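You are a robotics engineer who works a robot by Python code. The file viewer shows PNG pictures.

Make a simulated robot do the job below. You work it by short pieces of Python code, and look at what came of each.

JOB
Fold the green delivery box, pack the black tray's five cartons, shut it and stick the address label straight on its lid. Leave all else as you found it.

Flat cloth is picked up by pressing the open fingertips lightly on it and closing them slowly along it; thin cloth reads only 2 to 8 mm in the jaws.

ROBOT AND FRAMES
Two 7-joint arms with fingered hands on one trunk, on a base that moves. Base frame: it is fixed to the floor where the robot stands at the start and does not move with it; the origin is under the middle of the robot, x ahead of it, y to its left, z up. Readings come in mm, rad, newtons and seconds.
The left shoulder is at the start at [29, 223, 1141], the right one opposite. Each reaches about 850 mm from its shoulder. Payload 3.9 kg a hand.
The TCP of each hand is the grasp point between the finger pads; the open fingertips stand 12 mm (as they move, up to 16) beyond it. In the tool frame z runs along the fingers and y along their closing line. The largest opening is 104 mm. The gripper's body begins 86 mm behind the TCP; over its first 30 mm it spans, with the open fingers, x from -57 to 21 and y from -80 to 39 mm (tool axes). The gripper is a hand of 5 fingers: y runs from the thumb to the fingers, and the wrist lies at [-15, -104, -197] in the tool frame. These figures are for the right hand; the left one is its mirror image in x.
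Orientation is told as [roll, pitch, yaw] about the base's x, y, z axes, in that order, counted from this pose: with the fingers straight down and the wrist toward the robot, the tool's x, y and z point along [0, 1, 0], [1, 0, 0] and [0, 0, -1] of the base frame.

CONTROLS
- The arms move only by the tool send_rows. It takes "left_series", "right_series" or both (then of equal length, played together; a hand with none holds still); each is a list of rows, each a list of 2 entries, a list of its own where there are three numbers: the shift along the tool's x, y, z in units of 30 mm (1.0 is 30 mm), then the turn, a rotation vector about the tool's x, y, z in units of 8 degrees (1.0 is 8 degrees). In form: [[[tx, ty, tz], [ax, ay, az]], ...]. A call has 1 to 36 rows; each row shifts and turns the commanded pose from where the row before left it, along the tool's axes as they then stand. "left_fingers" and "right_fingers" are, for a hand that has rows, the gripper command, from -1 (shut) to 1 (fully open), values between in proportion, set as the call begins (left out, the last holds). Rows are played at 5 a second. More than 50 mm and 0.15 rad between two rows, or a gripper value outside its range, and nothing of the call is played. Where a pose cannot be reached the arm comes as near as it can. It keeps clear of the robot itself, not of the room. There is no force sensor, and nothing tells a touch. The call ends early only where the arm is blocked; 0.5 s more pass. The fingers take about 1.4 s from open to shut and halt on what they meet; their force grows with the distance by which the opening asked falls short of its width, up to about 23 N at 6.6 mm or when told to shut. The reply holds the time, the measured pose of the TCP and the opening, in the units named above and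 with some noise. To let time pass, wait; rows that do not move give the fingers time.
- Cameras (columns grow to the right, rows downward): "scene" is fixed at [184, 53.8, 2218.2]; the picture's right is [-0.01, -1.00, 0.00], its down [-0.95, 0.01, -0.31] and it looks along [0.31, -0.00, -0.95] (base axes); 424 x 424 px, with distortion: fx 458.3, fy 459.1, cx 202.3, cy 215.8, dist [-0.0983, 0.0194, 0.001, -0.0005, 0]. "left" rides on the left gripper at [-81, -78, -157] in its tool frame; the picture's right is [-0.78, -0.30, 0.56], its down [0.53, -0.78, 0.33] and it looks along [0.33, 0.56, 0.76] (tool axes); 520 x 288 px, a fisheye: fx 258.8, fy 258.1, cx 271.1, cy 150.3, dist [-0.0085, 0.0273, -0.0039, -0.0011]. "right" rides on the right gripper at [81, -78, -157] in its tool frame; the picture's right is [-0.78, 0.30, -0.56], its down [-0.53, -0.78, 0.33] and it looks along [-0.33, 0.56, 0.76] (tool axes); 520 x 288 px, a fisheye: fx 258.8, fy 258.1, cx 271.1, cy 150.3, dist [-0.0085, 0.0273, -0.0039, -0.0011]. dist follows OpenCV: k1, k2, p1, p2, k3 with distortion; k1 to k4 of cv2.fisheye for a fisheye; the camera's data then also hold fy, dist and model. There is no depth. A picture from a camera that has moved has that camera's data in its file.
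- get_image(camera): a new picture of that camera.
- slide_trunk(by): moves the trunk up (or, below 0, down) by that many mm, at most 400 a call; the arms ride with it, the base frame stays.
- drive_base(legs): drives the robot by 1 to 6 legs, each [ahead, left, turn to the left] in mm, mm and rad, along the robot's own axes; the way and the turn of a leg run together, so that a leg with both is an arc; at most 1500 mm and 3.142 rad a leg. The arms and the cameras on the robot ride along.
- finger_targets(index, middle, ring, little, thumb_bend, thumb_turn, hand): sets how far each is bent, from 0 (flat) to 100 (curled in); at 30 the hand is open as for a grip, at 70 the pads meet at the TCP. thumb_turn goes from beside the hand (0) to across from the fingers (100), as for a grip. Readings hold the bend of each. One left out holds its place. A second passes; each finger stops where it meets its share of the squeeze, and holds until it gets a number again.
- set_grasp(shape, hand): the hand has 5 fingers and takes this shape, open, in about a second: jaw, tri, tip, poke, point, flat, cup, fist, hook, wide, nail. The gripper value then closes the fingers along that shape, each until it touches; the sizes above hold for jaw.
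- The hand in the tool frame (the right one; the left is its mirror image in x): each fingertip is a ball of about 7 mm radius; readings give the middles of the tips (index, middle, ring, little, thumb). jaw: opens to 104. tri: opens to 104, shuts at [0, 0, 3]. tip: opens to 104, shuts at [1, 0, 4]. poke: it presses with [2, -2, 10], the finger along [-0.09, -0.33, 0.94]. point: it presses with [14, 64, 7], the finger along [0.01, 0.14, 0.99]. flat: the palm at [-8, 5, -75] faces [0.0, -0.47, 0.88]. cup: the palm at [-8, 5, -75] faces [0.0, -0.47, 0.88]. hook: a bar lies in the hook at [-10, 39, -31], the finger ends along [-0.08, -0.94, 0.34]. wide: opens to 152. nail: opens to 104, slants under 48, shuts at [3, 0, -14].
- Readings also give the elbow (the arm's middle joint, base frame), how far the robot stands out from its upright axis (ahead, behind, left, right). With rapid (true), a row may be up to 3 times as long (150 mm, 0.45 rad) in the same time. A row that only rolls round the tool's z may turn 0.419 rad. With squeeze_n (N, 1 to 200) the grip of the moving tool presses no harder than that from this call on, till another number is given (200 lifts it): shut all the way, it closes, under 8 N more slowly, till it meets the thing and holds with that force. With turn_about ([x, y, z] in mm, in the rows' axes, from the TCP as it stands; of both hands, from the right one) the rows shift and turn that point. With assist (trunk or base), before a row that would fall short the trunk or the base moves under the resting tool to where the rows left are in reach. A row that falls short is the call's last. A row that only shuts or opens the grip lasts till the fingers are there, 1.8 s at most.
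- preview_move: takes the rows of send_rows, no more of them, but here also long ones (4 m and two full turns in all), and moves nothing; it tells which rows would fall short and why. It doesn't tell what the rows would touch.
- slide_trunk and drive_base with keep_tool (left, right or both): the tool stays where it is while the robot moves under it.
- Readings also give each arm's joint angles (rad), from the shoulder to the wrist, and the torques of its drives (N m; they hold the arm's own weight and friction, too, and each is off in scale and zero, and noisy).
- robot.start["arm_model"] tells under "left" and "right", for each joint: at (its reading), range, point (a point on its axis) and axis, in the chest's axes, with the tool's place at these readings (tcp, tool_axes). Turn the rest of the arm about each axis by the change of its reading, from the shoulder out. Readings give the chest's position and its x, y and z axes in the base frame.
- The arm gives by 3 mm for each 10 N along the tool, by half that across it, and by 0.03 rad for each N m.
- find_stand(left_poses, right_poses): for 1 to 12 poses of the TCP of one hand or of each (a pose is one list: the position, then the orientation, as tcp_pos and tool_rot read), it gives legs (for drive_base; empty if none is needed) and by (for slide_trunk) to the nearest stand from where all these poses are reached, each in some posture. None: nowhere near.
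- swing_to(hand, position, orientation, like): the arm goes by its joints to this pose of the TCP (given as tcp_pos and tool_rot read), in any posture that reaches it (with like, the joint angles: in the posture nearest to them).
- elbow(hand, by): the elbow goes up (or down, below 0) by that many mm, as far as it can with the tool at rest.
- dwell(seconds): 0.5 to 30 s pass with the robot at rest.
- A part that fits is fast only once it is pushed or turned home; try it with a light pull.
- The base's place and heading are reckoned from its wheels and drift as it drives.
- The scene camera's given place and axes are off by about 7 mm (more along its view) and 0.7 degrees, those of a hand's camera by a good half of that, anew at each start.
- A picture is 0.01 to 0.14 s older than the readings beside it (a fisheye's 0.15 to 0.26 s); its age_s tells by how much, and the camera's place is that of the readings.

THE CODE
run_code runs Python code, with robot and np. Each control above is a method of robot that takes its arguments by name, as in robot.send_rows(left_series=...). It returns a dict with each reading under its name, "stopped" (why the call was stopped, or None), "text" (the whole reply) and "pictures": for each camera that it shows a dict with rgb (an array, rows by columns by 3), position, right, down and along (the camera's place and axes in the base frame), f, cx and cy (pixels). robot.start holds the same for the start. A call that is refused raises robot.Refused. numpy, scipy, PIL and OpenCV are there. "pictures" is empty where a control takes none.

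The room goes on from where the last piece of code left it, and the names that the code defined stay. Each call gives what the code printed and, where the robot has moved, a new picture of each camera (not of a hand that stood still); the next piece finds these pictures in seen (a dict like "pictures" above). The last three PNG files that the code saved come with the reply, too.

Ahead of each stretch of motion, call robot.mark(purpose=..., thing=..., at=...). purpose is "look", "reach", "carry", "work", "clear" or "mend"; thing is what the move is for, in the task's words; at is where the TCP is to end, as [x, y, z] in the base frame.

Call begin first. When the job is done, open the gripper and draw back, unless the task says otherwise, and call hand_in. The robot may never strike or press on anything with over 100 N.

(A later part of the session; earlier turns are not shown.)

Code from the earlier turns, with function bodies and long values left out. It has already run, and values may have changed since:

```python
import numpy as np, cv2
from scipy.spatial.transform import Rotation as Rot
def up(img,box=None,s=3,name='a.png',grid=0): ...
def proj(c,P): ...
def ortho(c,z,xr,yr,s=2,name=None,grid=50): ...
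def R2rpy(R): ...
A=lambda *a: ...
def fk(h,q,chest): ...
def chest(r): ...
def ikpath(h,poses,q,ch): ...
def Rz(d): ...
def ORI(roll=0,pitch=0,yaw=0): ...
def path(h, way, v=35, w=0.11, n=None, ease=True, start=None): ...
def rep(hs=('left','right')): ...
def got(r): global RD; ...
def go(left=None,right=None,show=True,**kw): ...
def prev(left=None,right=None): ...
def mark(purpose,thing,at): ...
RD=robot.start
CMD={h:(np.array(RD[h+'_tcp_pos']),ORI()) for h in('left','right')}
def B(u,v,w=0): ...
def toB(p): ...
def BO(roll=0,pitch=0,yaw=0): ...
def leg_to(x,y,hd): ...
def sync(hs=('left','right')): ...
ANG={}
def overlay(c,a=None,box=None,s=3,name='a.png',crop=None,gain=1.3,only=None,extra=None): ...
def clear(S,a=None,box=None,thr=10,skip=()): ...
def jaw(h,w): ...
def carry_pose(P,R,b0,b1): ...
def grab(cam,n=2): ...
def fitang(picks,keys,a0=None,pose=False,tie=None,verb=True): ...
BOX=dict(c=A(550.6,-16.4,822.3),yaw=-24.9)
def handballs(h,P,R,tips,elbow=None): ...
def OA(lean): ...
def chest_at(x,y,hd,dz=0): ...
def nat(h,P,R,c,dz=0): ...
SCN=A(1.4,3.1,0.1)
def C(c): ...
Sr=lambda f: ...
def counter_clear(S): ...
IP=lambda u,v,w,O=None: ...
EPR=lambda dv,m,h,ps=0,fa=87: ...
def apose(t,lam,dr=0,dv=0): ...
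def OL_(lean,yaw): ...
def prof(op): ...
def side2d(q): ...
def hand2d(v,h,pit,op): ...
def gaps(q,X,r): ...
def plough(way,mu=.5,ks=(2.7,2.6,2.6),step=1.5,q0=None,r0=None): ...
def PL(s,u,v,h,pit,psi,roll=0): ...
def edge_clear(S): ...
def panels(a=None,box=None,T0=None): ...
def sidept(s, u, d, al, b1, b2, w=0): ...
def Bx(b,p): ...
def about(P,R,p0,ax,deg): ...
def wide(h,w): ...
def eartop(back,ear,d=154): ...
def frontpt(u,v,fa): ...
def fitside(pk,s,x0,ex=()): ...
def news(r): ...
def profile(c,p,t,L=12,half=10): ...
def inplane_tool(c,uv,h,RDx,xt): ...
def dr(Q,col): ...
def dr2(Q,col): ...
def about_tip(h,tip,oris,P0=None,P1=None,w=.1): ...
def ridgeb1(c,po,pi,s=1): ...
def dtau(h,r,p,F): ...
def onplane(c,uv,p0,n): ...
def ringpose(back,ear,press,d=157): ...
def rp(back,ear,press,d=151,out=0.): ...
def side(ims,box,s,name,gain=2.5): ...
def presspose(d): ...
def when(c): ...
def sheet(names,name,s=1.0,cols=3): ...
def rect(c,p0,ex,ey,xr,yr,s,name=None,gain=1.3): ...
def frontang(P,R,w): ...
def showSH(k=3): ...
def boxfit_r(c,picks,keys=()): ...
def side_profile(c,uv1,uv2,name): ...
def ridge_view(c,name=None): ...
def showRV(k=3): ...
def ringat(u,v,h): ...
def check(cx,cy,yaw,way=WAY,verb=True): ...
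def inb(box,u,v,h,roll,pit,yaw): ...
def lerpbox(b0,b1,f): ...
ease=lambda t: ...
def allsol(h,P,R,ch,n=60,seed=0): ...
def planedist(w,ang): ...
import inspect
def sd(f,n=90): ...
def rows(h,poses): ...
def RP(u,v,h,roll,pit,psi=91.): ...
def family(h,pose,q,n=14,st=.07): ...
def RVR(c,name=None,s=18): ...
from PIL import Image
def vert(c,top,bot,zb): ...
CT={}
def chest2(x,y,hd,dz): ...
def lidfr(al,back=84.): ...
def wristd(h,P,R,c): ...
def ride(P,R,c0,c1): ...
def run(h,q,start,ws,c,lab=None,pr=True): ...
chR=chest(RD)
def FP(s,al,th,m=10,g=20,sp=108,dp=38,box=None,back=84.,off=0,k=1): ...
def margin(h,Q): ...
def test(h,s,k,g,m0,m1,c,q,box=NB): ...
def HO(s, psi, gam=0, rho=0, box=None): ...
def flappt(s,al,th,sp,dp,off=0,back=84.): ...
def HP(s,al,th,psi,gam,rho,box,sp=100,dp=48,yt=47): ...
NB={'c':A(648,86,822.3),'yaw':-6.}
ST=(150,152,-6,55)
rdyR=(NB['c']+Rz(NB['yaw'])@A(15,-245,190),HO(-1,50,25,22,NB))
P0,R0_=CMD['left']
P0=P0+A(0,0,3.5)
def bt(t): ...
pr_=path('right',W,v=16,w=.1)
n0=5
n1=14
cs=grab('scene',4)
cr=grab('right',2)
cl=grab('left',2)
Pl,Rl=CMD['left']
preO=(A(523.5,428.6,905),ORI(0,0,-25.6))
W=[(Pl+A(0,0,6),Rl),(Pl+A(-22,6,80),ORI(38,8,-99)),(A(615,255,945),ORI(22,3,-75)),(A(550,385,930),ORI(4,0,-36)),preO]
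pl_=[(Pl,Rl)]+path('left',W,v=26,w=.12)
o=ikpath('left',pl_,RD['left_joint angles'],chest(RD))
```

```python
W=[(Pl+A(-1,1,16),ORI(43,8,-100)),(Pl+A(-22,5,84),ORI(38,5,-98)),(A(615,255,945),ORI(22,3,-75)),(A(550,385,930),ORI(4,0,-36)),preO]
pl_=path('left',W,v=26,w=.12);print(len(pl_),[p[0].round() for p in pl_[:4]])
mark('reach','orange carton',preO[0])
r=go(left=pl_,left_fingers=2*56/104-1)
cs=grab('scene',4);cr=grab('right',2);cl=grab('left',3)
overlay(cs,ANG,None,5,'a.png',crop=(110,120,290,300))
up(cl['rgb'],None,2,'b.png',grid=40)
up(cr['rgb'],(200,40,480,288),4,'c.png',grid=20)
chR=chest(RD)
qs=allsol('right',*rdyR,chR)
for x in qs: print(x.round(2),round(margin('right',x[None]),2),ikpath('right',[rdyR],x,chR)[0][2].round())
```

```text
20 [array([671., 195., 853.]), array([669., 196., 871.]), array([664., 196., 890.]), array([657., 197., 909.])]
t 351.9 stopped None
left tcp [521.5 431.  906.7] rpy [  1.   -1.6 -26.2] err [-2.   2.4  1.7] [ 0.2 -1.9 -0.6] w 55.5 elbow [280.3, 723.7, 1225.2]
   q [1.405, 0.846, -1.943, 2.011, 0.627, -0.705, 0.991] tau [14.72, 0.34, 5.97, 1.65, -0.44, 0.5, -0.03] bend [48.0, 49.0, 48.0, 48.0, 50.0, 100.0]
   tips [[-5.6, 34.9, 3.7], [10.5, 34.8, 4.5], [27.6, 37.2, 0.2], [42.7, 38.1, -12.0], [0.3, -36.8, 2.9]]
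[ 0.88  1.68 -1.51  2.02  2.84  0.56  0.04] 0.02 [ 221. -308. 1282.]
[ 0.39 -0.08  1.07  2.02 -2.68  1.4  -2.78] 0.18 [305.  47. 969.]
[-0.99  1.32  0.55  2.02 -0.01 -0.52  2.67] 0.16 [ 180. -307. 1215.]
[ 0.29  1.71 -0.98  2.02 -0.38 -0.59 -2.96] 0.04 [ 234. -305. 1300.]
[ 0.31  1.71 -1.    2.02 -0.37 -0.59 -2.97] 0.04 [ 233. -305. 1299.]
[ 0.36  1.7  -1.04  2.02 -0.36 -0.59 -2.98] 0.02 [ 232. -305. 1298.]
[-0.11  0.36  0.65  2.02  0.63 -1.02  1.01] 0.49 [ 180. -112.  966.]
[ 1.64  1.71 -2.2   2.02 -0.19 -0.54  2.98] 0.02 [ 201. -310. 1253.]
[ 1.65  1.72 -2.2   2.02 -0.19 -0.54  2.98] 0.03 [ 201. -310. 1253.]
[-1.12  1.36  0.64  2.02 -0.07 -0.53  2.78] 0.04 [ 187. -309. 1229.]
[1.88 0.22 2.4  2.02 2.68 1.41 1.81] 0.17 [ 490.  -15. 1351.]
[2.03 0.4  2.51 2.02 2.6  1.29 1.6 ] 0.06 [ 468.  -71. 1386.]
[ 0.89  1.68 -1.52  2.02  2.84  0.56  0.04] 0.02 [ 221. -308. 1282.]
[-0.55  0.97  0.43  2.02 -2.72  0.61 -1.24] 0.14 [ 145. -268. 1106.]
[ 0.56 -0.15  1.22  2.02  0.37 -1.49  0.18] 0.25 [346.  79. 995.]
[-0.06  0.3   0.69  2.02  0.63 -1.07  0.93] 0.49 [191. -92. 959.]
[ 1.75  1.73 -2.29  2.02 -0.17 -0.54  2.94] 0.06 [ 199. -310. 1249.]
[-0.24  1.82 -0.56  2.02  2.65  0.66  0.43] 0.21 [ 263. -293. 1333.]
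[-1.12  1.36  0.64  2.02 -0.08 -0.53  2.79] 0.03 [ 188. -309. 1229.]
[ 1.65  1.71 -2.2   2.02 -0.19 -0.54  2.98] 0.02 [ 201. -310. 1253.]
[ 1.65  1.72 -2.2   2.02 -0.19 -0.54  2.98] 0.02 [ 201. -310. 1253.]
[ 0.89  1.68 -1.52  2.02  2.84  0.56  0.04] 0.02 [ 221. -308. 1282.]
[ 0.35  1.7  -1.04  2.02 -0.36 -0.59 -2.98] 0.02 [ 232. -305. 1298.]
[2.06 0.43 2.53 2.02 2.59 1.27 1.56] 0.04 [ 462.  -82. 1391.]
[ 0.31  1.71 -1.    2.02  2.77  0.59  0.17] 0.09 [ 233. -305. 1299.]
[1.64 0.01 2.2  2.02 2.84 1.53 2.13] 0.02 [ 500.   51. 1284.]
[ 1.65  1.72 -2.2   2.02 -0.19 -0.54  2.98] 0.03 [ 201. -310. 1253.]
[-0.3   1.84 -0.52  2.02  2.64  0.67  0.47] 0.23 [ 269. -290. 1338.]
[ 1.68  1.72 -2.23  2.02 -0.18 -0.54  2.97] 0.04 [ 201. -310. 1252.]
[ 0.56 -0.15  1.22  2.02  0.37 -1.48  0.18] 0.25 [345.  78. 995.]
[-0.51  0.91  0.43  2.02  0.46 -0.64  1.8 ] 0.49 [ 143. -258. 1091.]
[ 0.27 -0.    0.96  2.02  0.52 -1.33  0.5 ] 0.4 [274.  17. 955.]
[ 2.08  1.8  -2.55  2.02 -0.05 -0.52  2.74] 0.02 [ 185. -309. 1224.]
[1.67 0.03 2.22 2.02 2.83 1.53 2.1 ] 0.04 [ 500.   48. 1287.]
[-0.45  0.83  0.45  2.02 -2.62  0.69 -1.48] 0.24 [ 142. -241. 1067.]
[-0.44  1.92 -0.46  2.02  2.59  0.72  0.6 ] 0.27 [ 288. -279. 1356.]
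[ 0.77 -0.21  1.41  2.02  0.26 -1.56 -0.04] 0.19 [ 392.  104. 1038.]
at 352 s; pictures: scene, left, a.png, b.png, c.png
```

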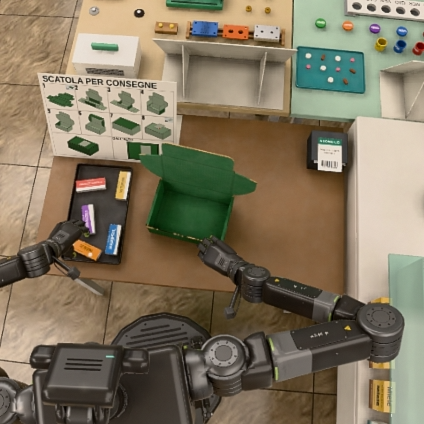

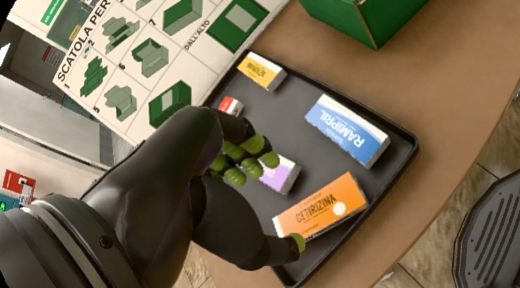

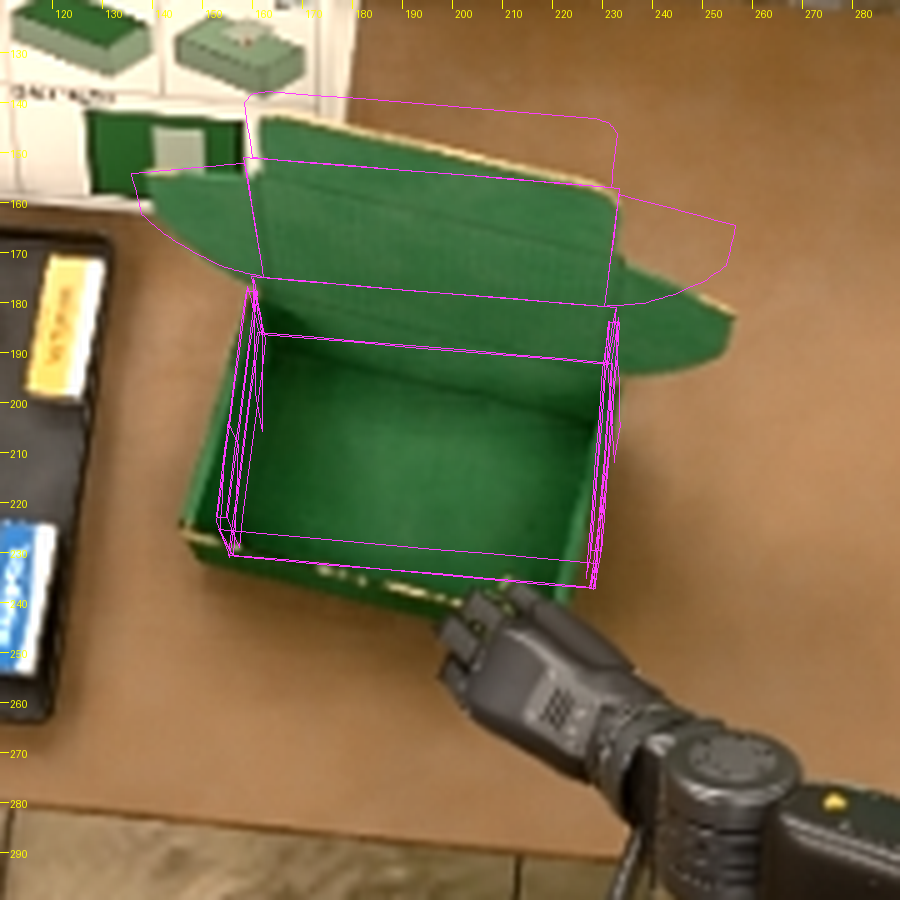

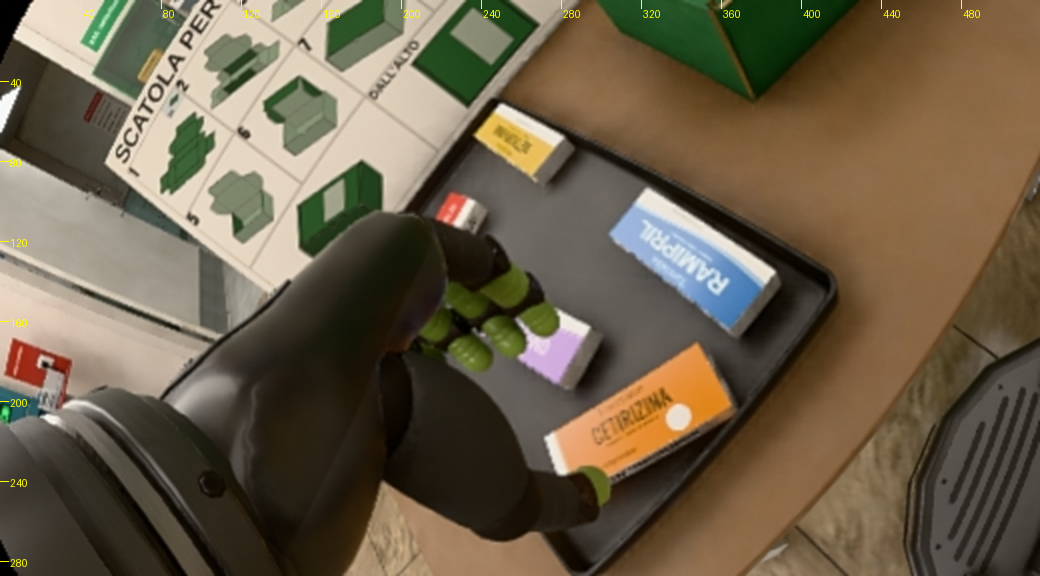

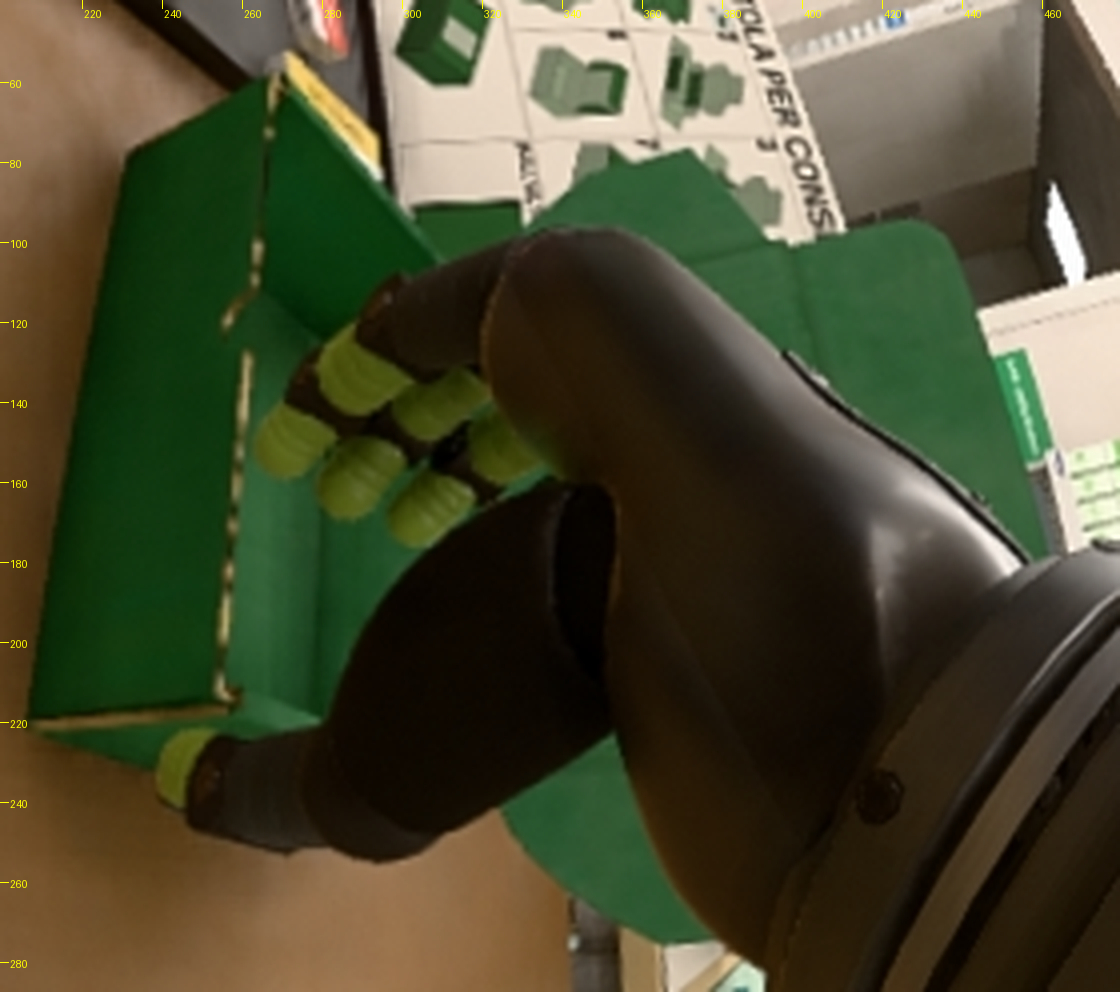

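```python
pk=[(cr,(206.5,222),'base',-77.5,-118.5),(cr,(231.5,78),'base',-77.5,117),(cr,(254,213),'front',-154,-114.5),(cr,(371.5,76),'flapL',271,176),(cl,(377.5,49.5),'base',-77.5,118.5),(cs,(138.8,153.7),'flapL',271,176),(cs,(256.6,182.7),'flapR',271,-176),(cs,(146,225.3),'front',-154,114.5),(cs,(160.5,176.8),'back',155,114.5)]
a,bx=fitang(pk,['back','front'],a0=ANG,pose=True);print(bx)
BOX.update(c=bx['c'].copy(),yaw=float(bx['yaw']));ANG.update(back=float(a['back']),front=float(a['front']))
overlay(cs,ANG,None,5,'a.png',crop=(110,120,290,300))
ortho(C(cl),838.7,(460,820),(270,520),s=3,name='b.png',grid=20)
```

```text
{'back': 84.7, 'front': 85.9} [-24.2   7.8  -8.8] res [-0.1 -0.5  0.4 -0.4  0.7 -0.6  0.1  0.3 -0.1 -0.7 -0.2  0.8  0.5 -0.6
  0.8  1.3  1.   0.7]
{'c': array([624.79728082,  96.31255805, 822.3       ]), 'yaw': np.float64(-14.784797103384806)}
at 352 s; pictures: a.png, b.png
```

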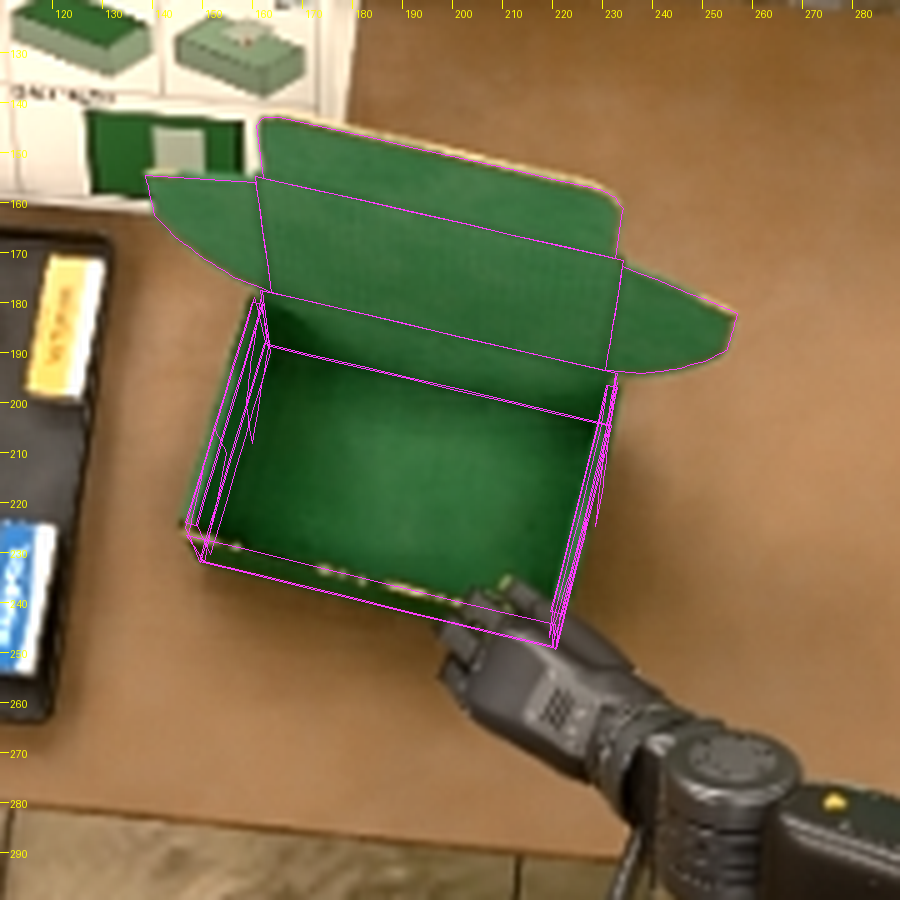

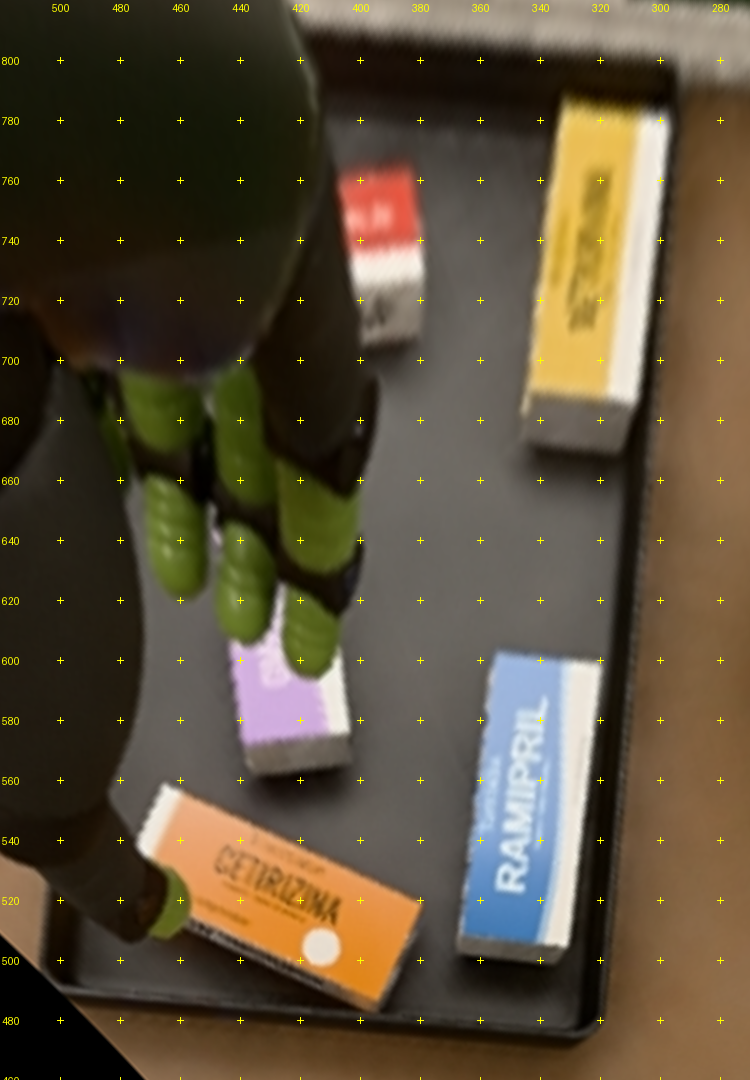

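```python
rdyR=(B(10,-235,185),HO(-1,50,25,22))
ST=(142,180,-12,55);c2=chest2(*ST)
q1=ikpath('right',[rdyR]*5,np.array([-.4,.8,.45,2.02,.5,-.7,1.7]),chR)[-1];print(q1)
q0_=np.array(RD['right_joint angles'])
for t in np.linspace(0,1,11):
    q=q0_+(q1[0]-q0_)*t;f_=fk('right',q,chR);el=ikpath('right',[(f_[0],f_[1])],q,chR)[0][2]
    S=handballs('right',f_[0],f_[1],RD['right_fingertips'],el)
    print(round(t,1),f_[0].round(),el.round(),clear(S,ANG,thr=40),counter_clear(S),round(min(c_[2]-r_ for n_,c_,r_ in S)))
q=q1[0]
for t in np.linspace(0,1,11)[1:]:
    c=chest2(122+(ST[0]-122)*t,235+(ST[1]-235)*t,10.1+(ST[2]-10.1)*t,120);o=ikpath('right',[rdyR],q,c)[0];q=o[0]
print(o)
print([wristd('left',A(735,319,835),ORI(0,0,-97.3),c2),wristd('left',*inb(BOX,0,-34,14,0,0,-90),c2),wristd('right',A(768,-350,894),ORI(0,-62,-6),c2),wristd('right',A(768,-350,894),ORI(0,-62,-20),c2)])
print(leg_to(142,180,-12))
```

```text
(array([-0.53020088,  0.55302881,  0.4901926 ,  2.29335111,  0.22901129,
       -0.87706203,  1.75056607]), np.float64(5.4550370954663055e-12), array([  84.56218356, -182.70768602, 1022.96622242]))
0.0 [470.  20. 949.] [ 234. -306. 1262.]  (119, 'fore') 933
0.1 [490.  58. 961.] [ 263. -299. 1244.]  (110, 'fore') 943
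0.2 [506.  98. 977.] [ 284. -289. 1218.]  (97, 'fore') 955
0.3 [520. 133. 996.] [ 296. -277. 1186.]  (86, 'fore') 971
0.4 [ 536.  156. 1018.] [ 296. -265. 1151.]  (81, 'fore') 990
0.5 [ 555.  163. 1038.] [ 284. -252. 1115.]  (84, 'fore') 1010
0.6 [ 577.  148. 1054.] [ 262. -239. 1082.]  (94, 'fore') 1022
0.7 [ 597.  109. 1058.] [ 228. -226. 1054.]  (104, 'fore') 994
0.8 [ 610.   46. 1051.] [ 186. -213. 1033.]  (113, 'fore') 973
0.9 [ 605.  -36. 1032.] [ 138. -198. 1022.] flapR/indexT:39 flapR/middle2:39 (122, 'fore') 962
1.0 [ 574. -133. 1007.] [  85. -183. 1023.]  (132, 'fore') 963
(array([ 0.02544332,  0.45236026, -0.1575446 ,  2.19083304,  0.07607335,
       -1.04931983,  1.64481805]), np.float64(0.0019956048345405124), array([ 104.42261329, -182.28176044,  970.70151138]))
[587, 539, 611, 592]
[20.71323425672288, -54.71309678003696, -0.38643951023931955]
at 352 s; pictures: none, as the robot has not moved
```

```python
for h in('right','left'):
    q=np.array(RD[h+'_joint angles']);pose=CMD[h]
    seq=[chest2(122+(ST[0]-122)*t,235+(ST[1]-235)*t,10.1+(ST[2]-10.1)*t,120) for t in np.linspace(0,1,9)[1:]]+[chest2(*ST[:3],z) for z in(100,80,55)]
    for i,c in enumerate(seq):
        o=ikpath(h,[pose],q,c)[0];q=o[0]
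        if i in(3,7,10): print(h,i,q.round(2),round(o[1],1),o[2].round(),counter_clear(handballs(h,*pose,RD[h+'_fingertips'],o[2])),wristd(h,*pose,c))
    if h=='right': qR=q
NB=dict(BOX)
run('right',qR,CMD['right'],[(B(-70,-190,160),ORI(20,-25,0)),rdyR,HP(-1,95,-10,50,25,22,BOX),HP(-1,50,100,57,15,22,BOX)],c2)
```

```text
right 3 [ 1.19  1.29 -1.78  2.38  0.41 -0.57  0.42] 0.0 [ 234. -325. 1222.] (75, 'fore') 279
right 7 [ 1.25  0.98 -1.79  2.3   0.5  -0.64  0.36] 0.0 [ 235. -333. 1199.] (52, 'fore') 303
right 10 [ 1.46  1.03 -1.74  2.42  0.73 -0.73  0.32] 0.0 [ 240. -343. 1167.] (20, 'fore') 268
left 3 [ 1.4   1.16 -1.97  2.15  0.58 -0.71  1.03] 0.0 [ 296.  723. 1232.] (759, 'cam') 344
left 7 [ 1.35  1.53 -2.01  2.28  0.46 -0.64  1.06] 0.0 [ 295.  711. 1250.] (759, 'cam') 308
left 10 [ 1.47  1.67 -1.85  2.41  0.79 -0.77  0.8 ] 0.0 [ 263.  719. 1193.] (759, 'cam') 270
r 0 [ 1.04  1.34 -1.37  2.4   0.23 -0.61  1.51] err 0.0 [ 130. -366. 1152.] 273
r 1 [ 0.87  1.17 -1.12  2.33  0.15 -1.14  2.55] err 0.0 [ 166. -353. 1108.] 295
r 2 [ 0.99  0.72 -1.19  2.05  0.09 -1.32  2.47] err 0.0 [ 285. -282. 1053.] 369
r 3 [ 0.7   0.53 -1.48  2.17 -0.63 -1.7   2.66] err 0.0 [ 264. -224.  969.] 334
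at 352 s; pictures: none, as the robot has not moved
```

```python
mark('reach','cartons and green delivery box',RD['left_tcp_pos'])
got(robot.elbow(hand='right',by=-170));rep(['right'])
q=np.array(RD['right_joint angles'])
for i,c in enumerate(seq):
    o=ikpath('right',[CMD['right']],q,c)[0];q=o[0]
    if i in(3,7,10): print(i,q.round(2),round(o[1],1),o[2].round(),counter_clear(handballs('right',*CMD['right'],RD['right_fingertips'],o[2])))
```

```text
t 352.9 stopped None
right tcp [469.8  19.2 948. ] rpy [-20.2  -7.8  62.2] err [-1.6 -0.5  0.7] [-0.3 -0.1  0. ] w 54.1 elbow [231.3, -306.6, 1257.3]
   q [1.253, 1.621, -1.943, 2.459, 0.241, -0.459, 0.532] tau [3.93, 3.9, 5.24, 2.42, -0.37, 0.56, 0.17] bend [49.0, 48.0, 48.0, 49.0, 50.0, 100.0]
   tips [[7.1, 35.0, 3.6], [-11.4, 34.8, 4.2], [-26.8, 35.4, -0.1], [-41.4, 38.1, -12.2], [0.0, -35.8, 3.5]]
3 [ 1.31  1.28 -1.91  2.38  0.36 -0.55  0.48] 0.0 [ 240. -324. 1231.] (84, 'fore')
7 [ 1.35  0.97 -1.9   2.3   0.44 -0.61  0.46] 0.0 [ 244. -333. 1215.] (67, 'fore')
10 [ 1.58  1.01 -1.87  2.42  0.69 -0.69  0.4 ] 0.0 [ 246. -342. 1187.] (37, 'fore')
at 353 s; pictures: scene
```

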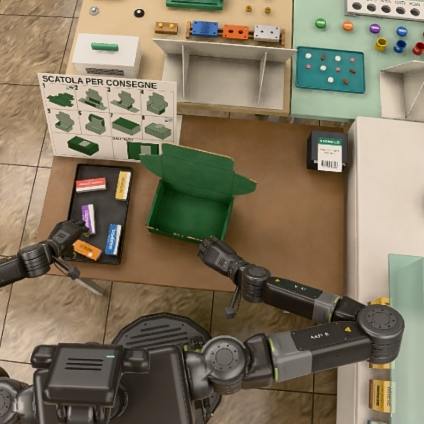

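```python
print(RD['text'][:300])
mark('reach','cartons and green delivery box',RD['left_tcp_pos'])
r=got(robot.drive_base(legs=[leg_to(142,184,-12)],keep_tool='both'))
print(r['stopped'],r['robot x, y, heading'],r['chest position']);sync();rep()
print(counter_clear(handballs('right',*CMD['right'],RD['right_fingertips'],np.array(RD['right_elbow']))))
```

```text
time: 352.9
left_tcp_pos: [521.9, 430.9, 907.1]
left_tool_rot: [0.019, -0.028, -0.456]
left_width: 55.5
left_shape: jaw
left_bend: [48.0, 49.0, 48.0, 48.0, 50.0, 100.0]
left_fingertips: [[-5.6, 34.9, 3.7], [10.5, 34.8, 4.5], [27.6, 37.2, 0.2], [42.7, 38.1, -12.0], [0.3, -36.8, 2.9]]
left_joint angle
None [142.0, 184.1, -0.211] [117.4, 189.2, 1265.3]
t 356.9 stopped None
left tcp [523.3 428.7 906.6] rpy [  0.7  -1.8 -26.8] err [0. 0. 0.] [0. 0. 0.] w 55.5 elbow [293.3, 716.2, 1249.8]
   q [1.304, 1.553, -1.991, 2.3, 0.375, -0.628, 1.098] tau [6.62, 2.68, 4.77, 2.32, -0.39, 0.44, 0.01] bend [48.0, 49.0, 48.0, 48.0, 50.0, 100.0]
   tips [[-5.6, 34.9, 3.7], [10.5, 34.8, 4.5], [27.6, 37.2, 0.2], [42.7, 38.1, -12.0], [0.3, -36.8, 2.9]]
right tcp [469.7  19.  948. ] rpy [-19.9  -7.7  61.8] err [0. 0. 0.] [0. 0. 0.] w 54.1 elbow [243.4, -332.4, 1212.7]
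   q [1.337, 0.974, -1.885, 2.309, 0.454, -0.623, 0.443] tau [11.19, 1.95, 6.32, 2.05, -0.3, 0.48, 0.16] bend [49.0, 48.0, 48.0, 49.0, 50.0, 100.0]
   tips [[7.1, 35.0, 3.6], [-11.4, 34.8, 4.2], [-26.8, 35.4, -0.1], [-41.4, 38.1, -12.2], [0.0, -35.8, 3.5]]
(64, 'fore')
at 357 s; pictures: scene
```

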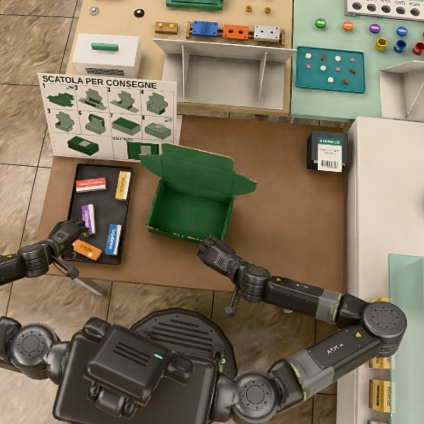

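```python
cs=grab('scene',4);cr=grab('right',3);cl=grab('left',3)
ortho(C(cl),838.7,(460,820),(270,520),s=3,name='b.png',grid=20)
overlay(cr,ANG,None,4,'a.png',crop=(190,40,480,288))
print(SCN)
```

```text
[1.4 3.1 0.1]
at 357 s; pictures: b.png, a.png
```

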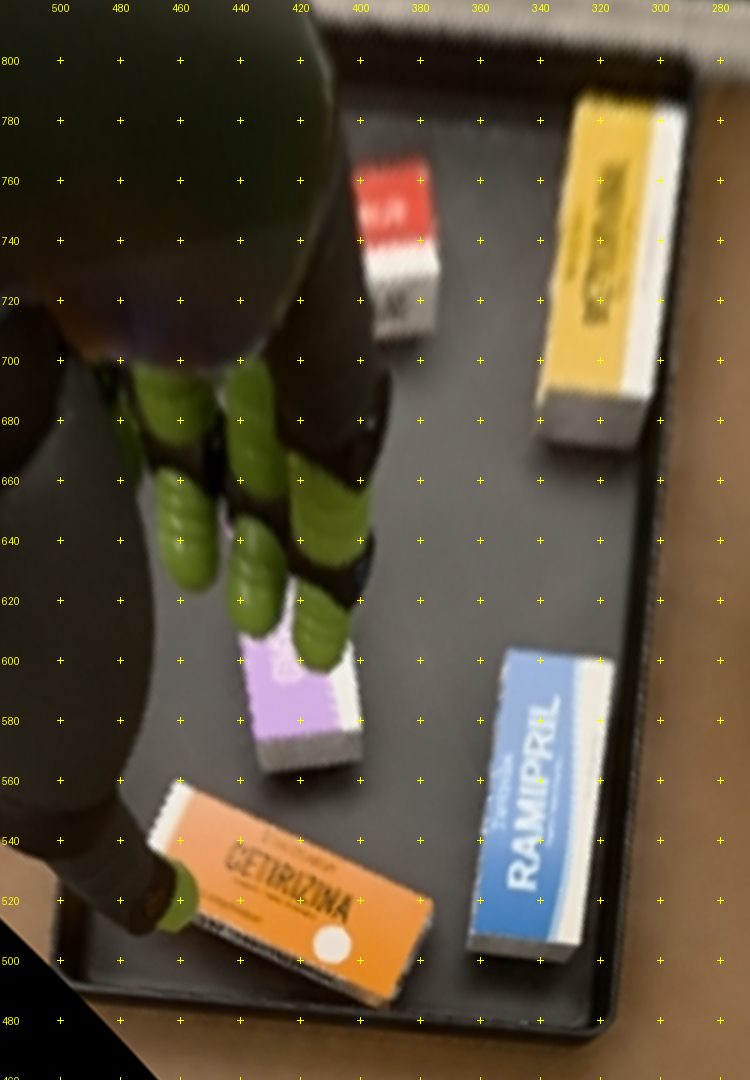

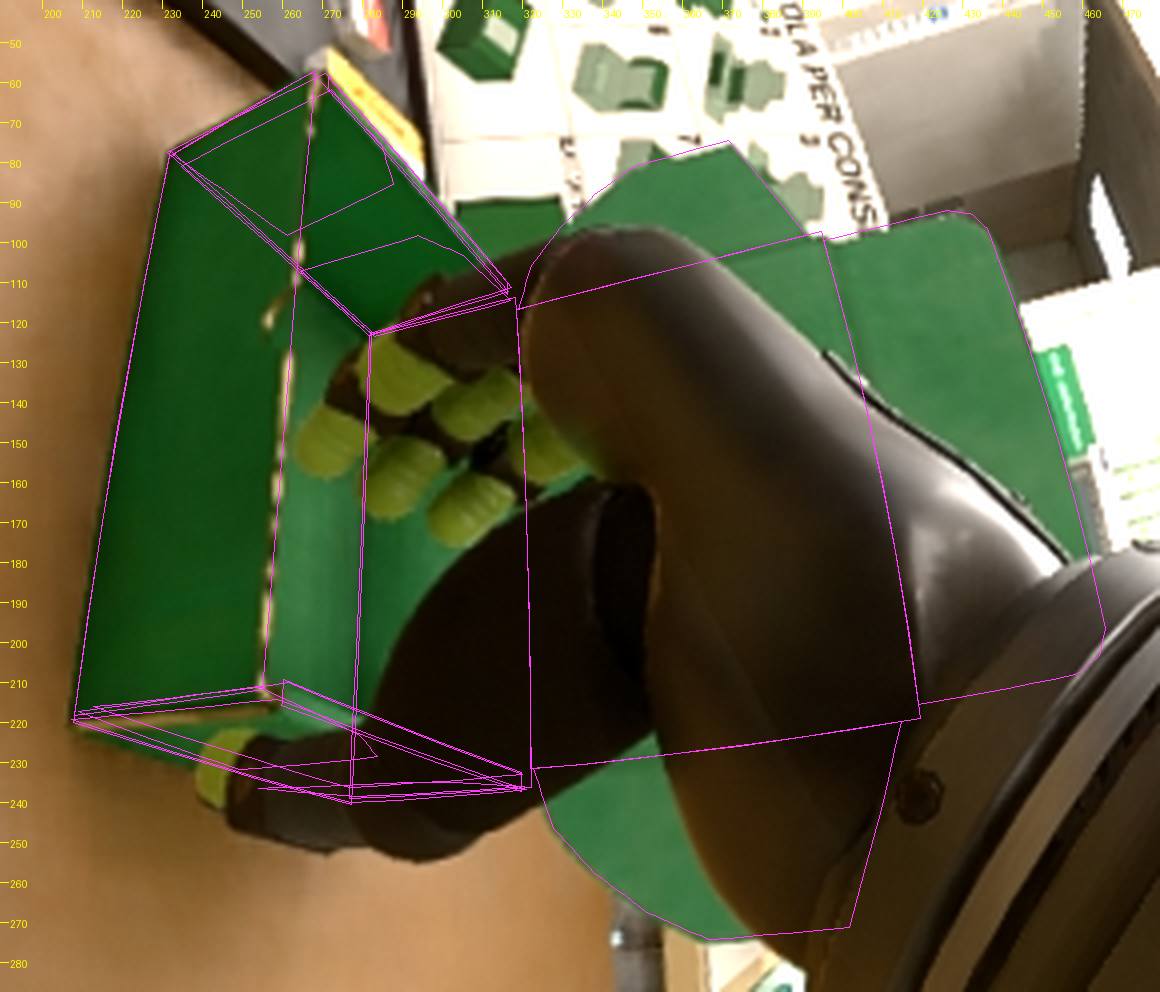

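```python
CT2={k:(v[0]+A(.9,-1.7,0),v[1]) for k,v in CT.items()}
ZG=835.8
def gpose(k,yaw,dx=4,dz=0,dy=0):
    R=ORI(0,0,yaw);p=CT2[k][0]*[1,1,0]+A(0,0,ZG+dz)-R[:,0]*dx+R[:,1]*dy
    return p,R
g=gpose('purple',-82.6)
W=[(A(590,426,893),ORI(0,0,-66)),(g[0]+A(0,0,30),g[1]),g]
pl_=path('left',W,v=22,w=.13);print(len(pl_));prev(left=pl_)
mark('reach','purple carton',g[0])
r=go(left=pl_)
cl=grab('left',2)
def drawC(c,cs_,name='a.png',crop=(130,40,450,288),s=3):
    from PIL import ImageDraw
    x0,y0,x1,y1=crop;im=Image.fromarray(np.asarray(c['rgb']).astype(np.uint8)[y0:y1,x0:x1]).resize(((x1-x0)*s,(y1-y0)*s),Image.BICUBIC);d=ImageDraw.Draw(im)
    for p,an in cs_:
        P=[p+Rz(an)@A(a_*48.5,b_*18.5,0) for a_,b_ in((1,1),(1,-1),(-1,-1),(-1,1),(1,1))]
        pts=[P[i]+(P[i+1]-P[i])*t for i in range(4) for t in np.linspace(0,1,6)]
        d.line([tuple(((np.ravel(proj(C(c),x))[:2]+.5)-[x0,y0])*s) for x in pts],fill=(255,0,255))
    im.save(name)
drawC(cl,CT2.values())
```

```text
11
11 rows: every row is in reach
left fingertips at the last pose, as now bent (base frame): [[618.0, 387.0, 832.0], [634.0, 389.0, 832.0], [651.0, 391.0, 836.0], [667.0, 391.0, 847.0], [614.0, 458.0, 833.0]]
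t 359.6 stopped None
left tcp [619.4 422.9 836.7] rpy [ -0.3   0.1 -82.4] err [ 0.4 -0.7  0.9] [0.  0.3 0.2] w 55.6 elbow [403.7, 649.3, 1205.4]
   q [1.187, 1.141, -1.806, 1.464, 2.253, -0.681, -1.407] tau [11.67, 4.5, 5.25, 0.64, 0.22, 0.36, 0.01] bend [48.0, 49.0, 48.0, 48.0, 50.0, 100.0]
   tips [[-5.6, 34.9, 3.7], [10.5, 34.8, 4.5], [27.6, 37.2, 0.2], [42.7, 38.1, -12.0], [0.3, -36.8, 2.9]]
at 360 s; pictures: scene, left, a.png
```

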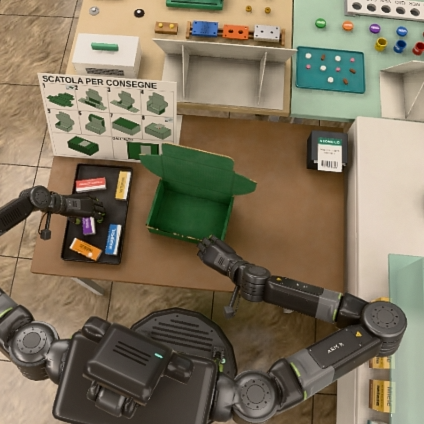

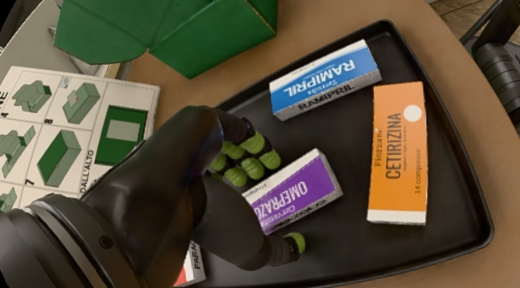

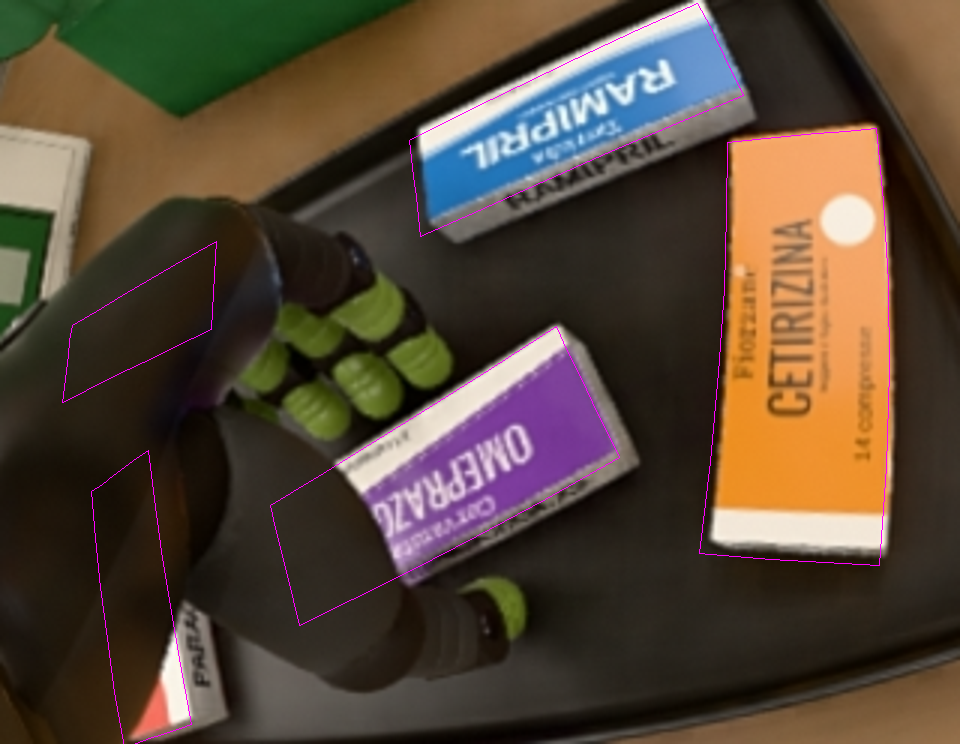

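```python
def grip(sq=8):
    r=go(left=[CMD['left']],left_fingers=-1,squeeze_n=sq,show=False)
    print('grip',r['time'],r['left_width'],r['left_fingertips'],r['left_tcp_pos']);return r
def placepose(u,v,layer,yaw=-90,dx=4):
    R=BO(0,0,yaw);return B(u,v,0)*[1,1,0]+A(0,0,ZG+.6+15.5*layer)-R[:,0]*dx,R
def slerp(Ra,Rb,t): return Ra@Rot.from_rotvec(Rot.from_matrix(Ra.T@Rb).as_rotvec()*t).as_matrix()
def carry_path(a,b,ztop=945,v=30):
    # a in the tray, b in the box (or the other way round): rise, arch over the wall, sink
    (pa,Ra),(pb,Rb)=a,b
    inbox_b=abs(toB(pb)[1])<110
    pt,pbx=(pa,pb) if inbox_b else (pb,pa)
    wall=B(toB(pbx)[0]-4,150,0);wall[2]=ztop
    pts=[(pt*[1,1,0]+A(0,0,872),0.),((pt*.62+wall*.38)*[1,1,0]+A(0,0,ztop-22),.45),(wall,.9),(B(toB(pbx)[0],max(toB(pbx)[1]+30,40),0)*[1,1,0]+A(0,0,ztop-10),1.),(pbx+A(0,0,32),1.)]
    Rt,Rx=(Ra,Rb) if inbox_b else (Rb,Ra)
    W=[(p,slerp(Rt,Rx,t)) for p,t in pts]
    if not inbox_b: W=W[::-1]
    return path('left',W+[b],v=v,w=.14,start=a)
def check_path(pl_,op=40):
    out=[]
    for p in pl_:
        S=handballs('left',p[0],p[1],jaw('left',op))+[('carton',p[0]+p[1]@A(4+x,y,6),6) for x in(-44,0,44) for y in(-13,13)]
        c_=clear(S,ANG,thr=14,skip=('base',))
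        if c_: out.append(c_)
    return out
mark('reach','purple carton',CMD['left'][0]);grip()
b=placepose(10,-34,0)
pl_=carry_path(CMD['left'],b);print(len(pl_),check_path(pl_));prev(left=pl_)
cl=grab('left',2);up(cl['rgb'],(130,40,450,288),3,'a.png')
```

```text
grip 361.2 33.1 [[-6.3, 22.7, 4.2], [10.4, 22.1, 4.2], [28.6, 20.9, 0.8], [43.7, 18.3, -11.9], [-1.1, -26.4, 3.2]] [619.3, 423.2, 836.7]
20 ['ridgeR/middle1:12 inR/middle1:12 ridgeR/middle2:13 inR/middle2:13', 'inR/middle1:11 inR/middle2:12', 'inR/middle1:11 inR/middle2:12']
20 rows: every row is in reach
left fingertips at the last pose, as now bent (base frame): [[611.0, 40.0, 832.0], [627.0, 37.0, 832.0], [644.0, 34.0, 835.0], [659.0, 32.0, 848.0], [628.0, 86.0, 833.0]]
at 361 s; pictures: scene, left, a.png
```

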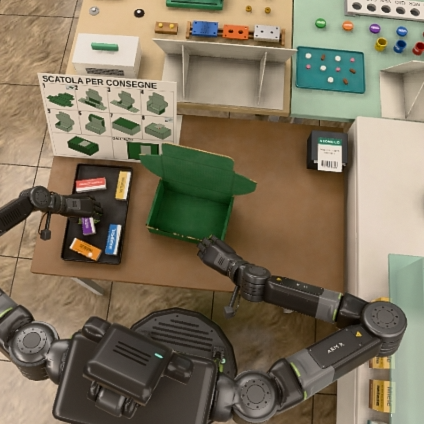

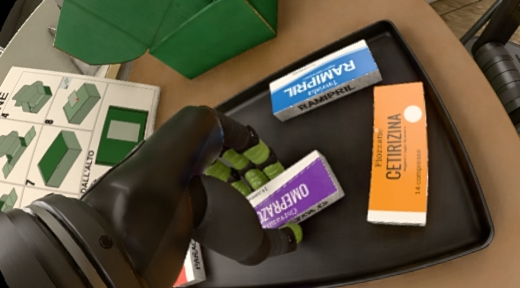

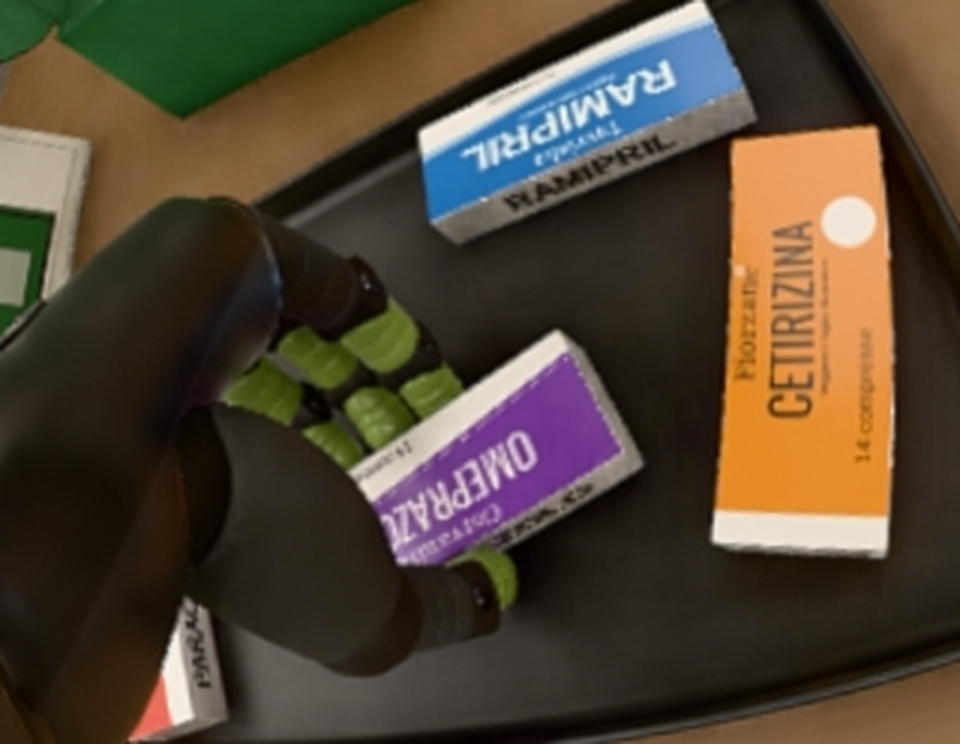

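```python
b=placepose(10,-36,0)
pl_=carry_path(CMD['left'],b)
mark('carry','purple carton',b[0])
r=go(left=pl_)
cl=grab('left',3);cr=grab('right',2)
up(cl['rgb'],(130,0,450,288),3,'a.png')
up(cr['rgb'],(190,40,480,288),3,'b.png')
```

```text
t 366.0 stopped None
left tcp [621.2  57.6 836.7] rpy [-1.000e-01  1.000e-01 -1.046e+02] err [-0.2 -2.4  0.3] [0.1 0.  0.2] w 30.2 elbow [515.3, 388.8, 1163.0]
   q [1.26, 0.234, -1.827, 1.035, 2.112, -0.744, -1.141] tau [19.31, -0.42, 5.29, 0.7, 0.38, 0.41, -0.03] bend [59.0, 60.0, 61.0, 63.0, 57.0, 100.0]
   tips [[-6.5, 22.0, 3.4], [10.8, 20.3, 4.0], [27.5, 20.1, -0.5], [42.4, 18.1, -12.5], [-1.3, -24.2, 2.9]]
at 366 s; pictures: scene, left, a.png, b.png
```

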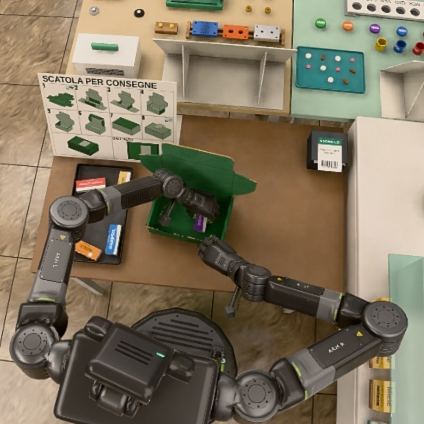

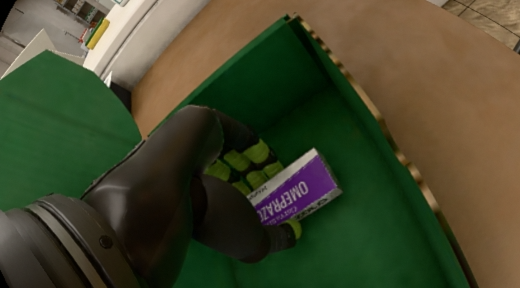

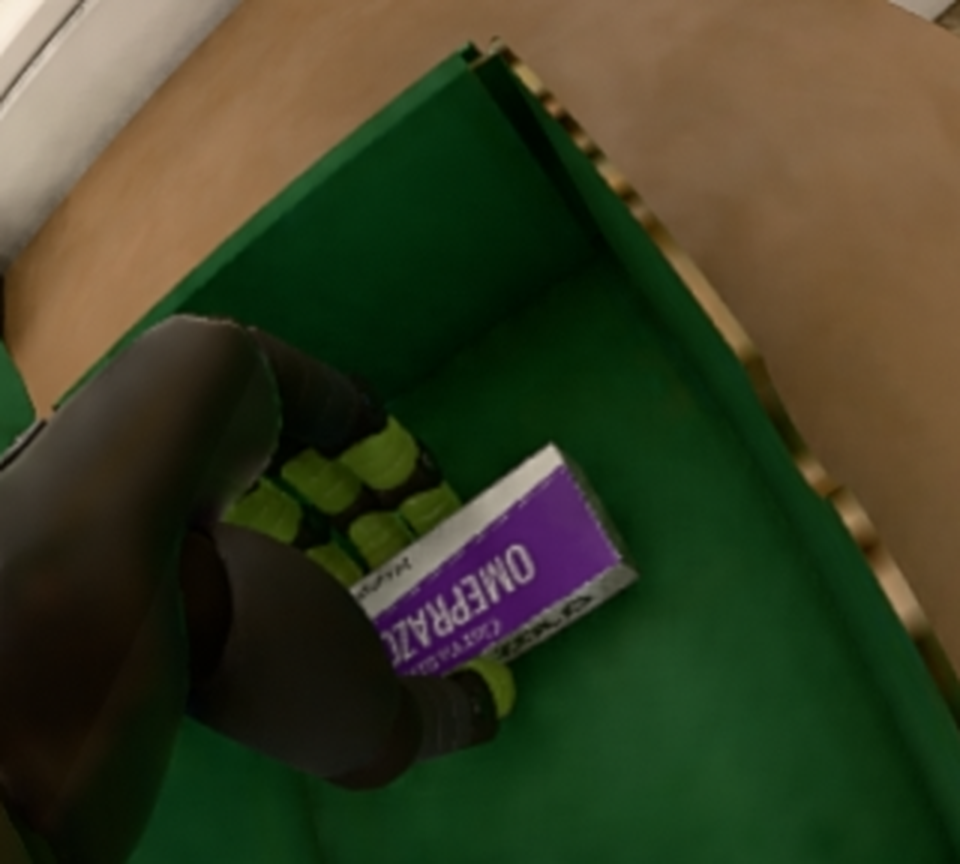

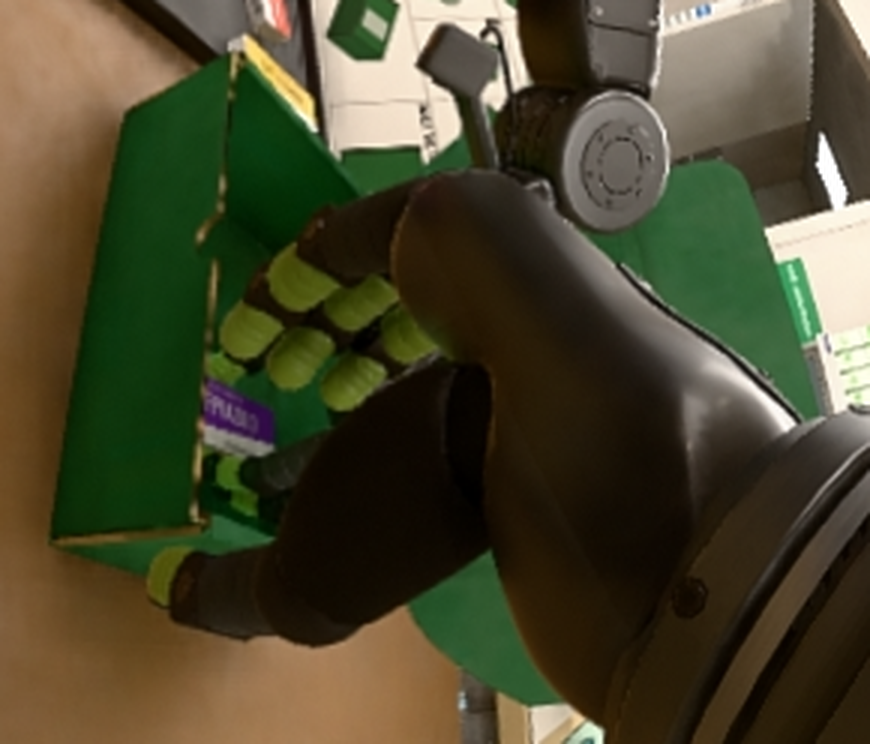

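```python
g=gpose('orange',-25.9,dx=-5,dy=-.5)
pl_=[CMD['left']]+carry_path(CMD['left'],g);print(len(pl_),check_path(pl_,48));prev(left=pl_)
mark('reach','orange carton',g[0])
r=go(left=pl_,left_fingers=2*49/104-1)
cl=grab('left',3)
drawC(cl,[CT2[k] for k in('orange','blue','yellow','red')],crop=(100,20,450,288))
```

```text
26 ['inR/middle1:7 inR/middle2:8 inR/ring1:13', 'inR/middle1:7 inR/middle2:8 inR/ring1:13', 'ridgeR/middle1:7 inR/middle1:7 ridgeR/middle2:8 inR/middle2:8']
26 rows: every row is in reach
left fingertips at the last pose, as now bent (base frame): [[543.0, 415.0, 831.0], [550.0, 431.0, 831.0], [556.0, 446.0, 835.0], [561.0, 460.0, 847.0], [503.0, 440.0, 832.0]]
t 372.8 stopped None
left tcp [525.4 431.5 835. ] rpy [ -0.2  -0.1 -26. ] err [-0.7 -0.1 -0.8] [-0.2 -0.  -0.1] w 46.9 elbow [337.4, 695.8, 1231.9]
   q [1.129, 1.395, -2.014, 2.114, 0.089, -0.553, 1.389] tau [5.53, 4.7, 3.26, 2.88, -0.29, 0.11, 0.07] bend [51.0, 51.0, 51.0, 51.0, 53.0, 100.0]
   tips [[-6.5, 31.5, 4.1], [11.1, 31.2, 3.2], [27.8, 32.1, 0.3], [41.7, 33.8, -12.5], [0.1, -31.5, 3.1]]
at 373 s; pictures: scene, left, a.png
```

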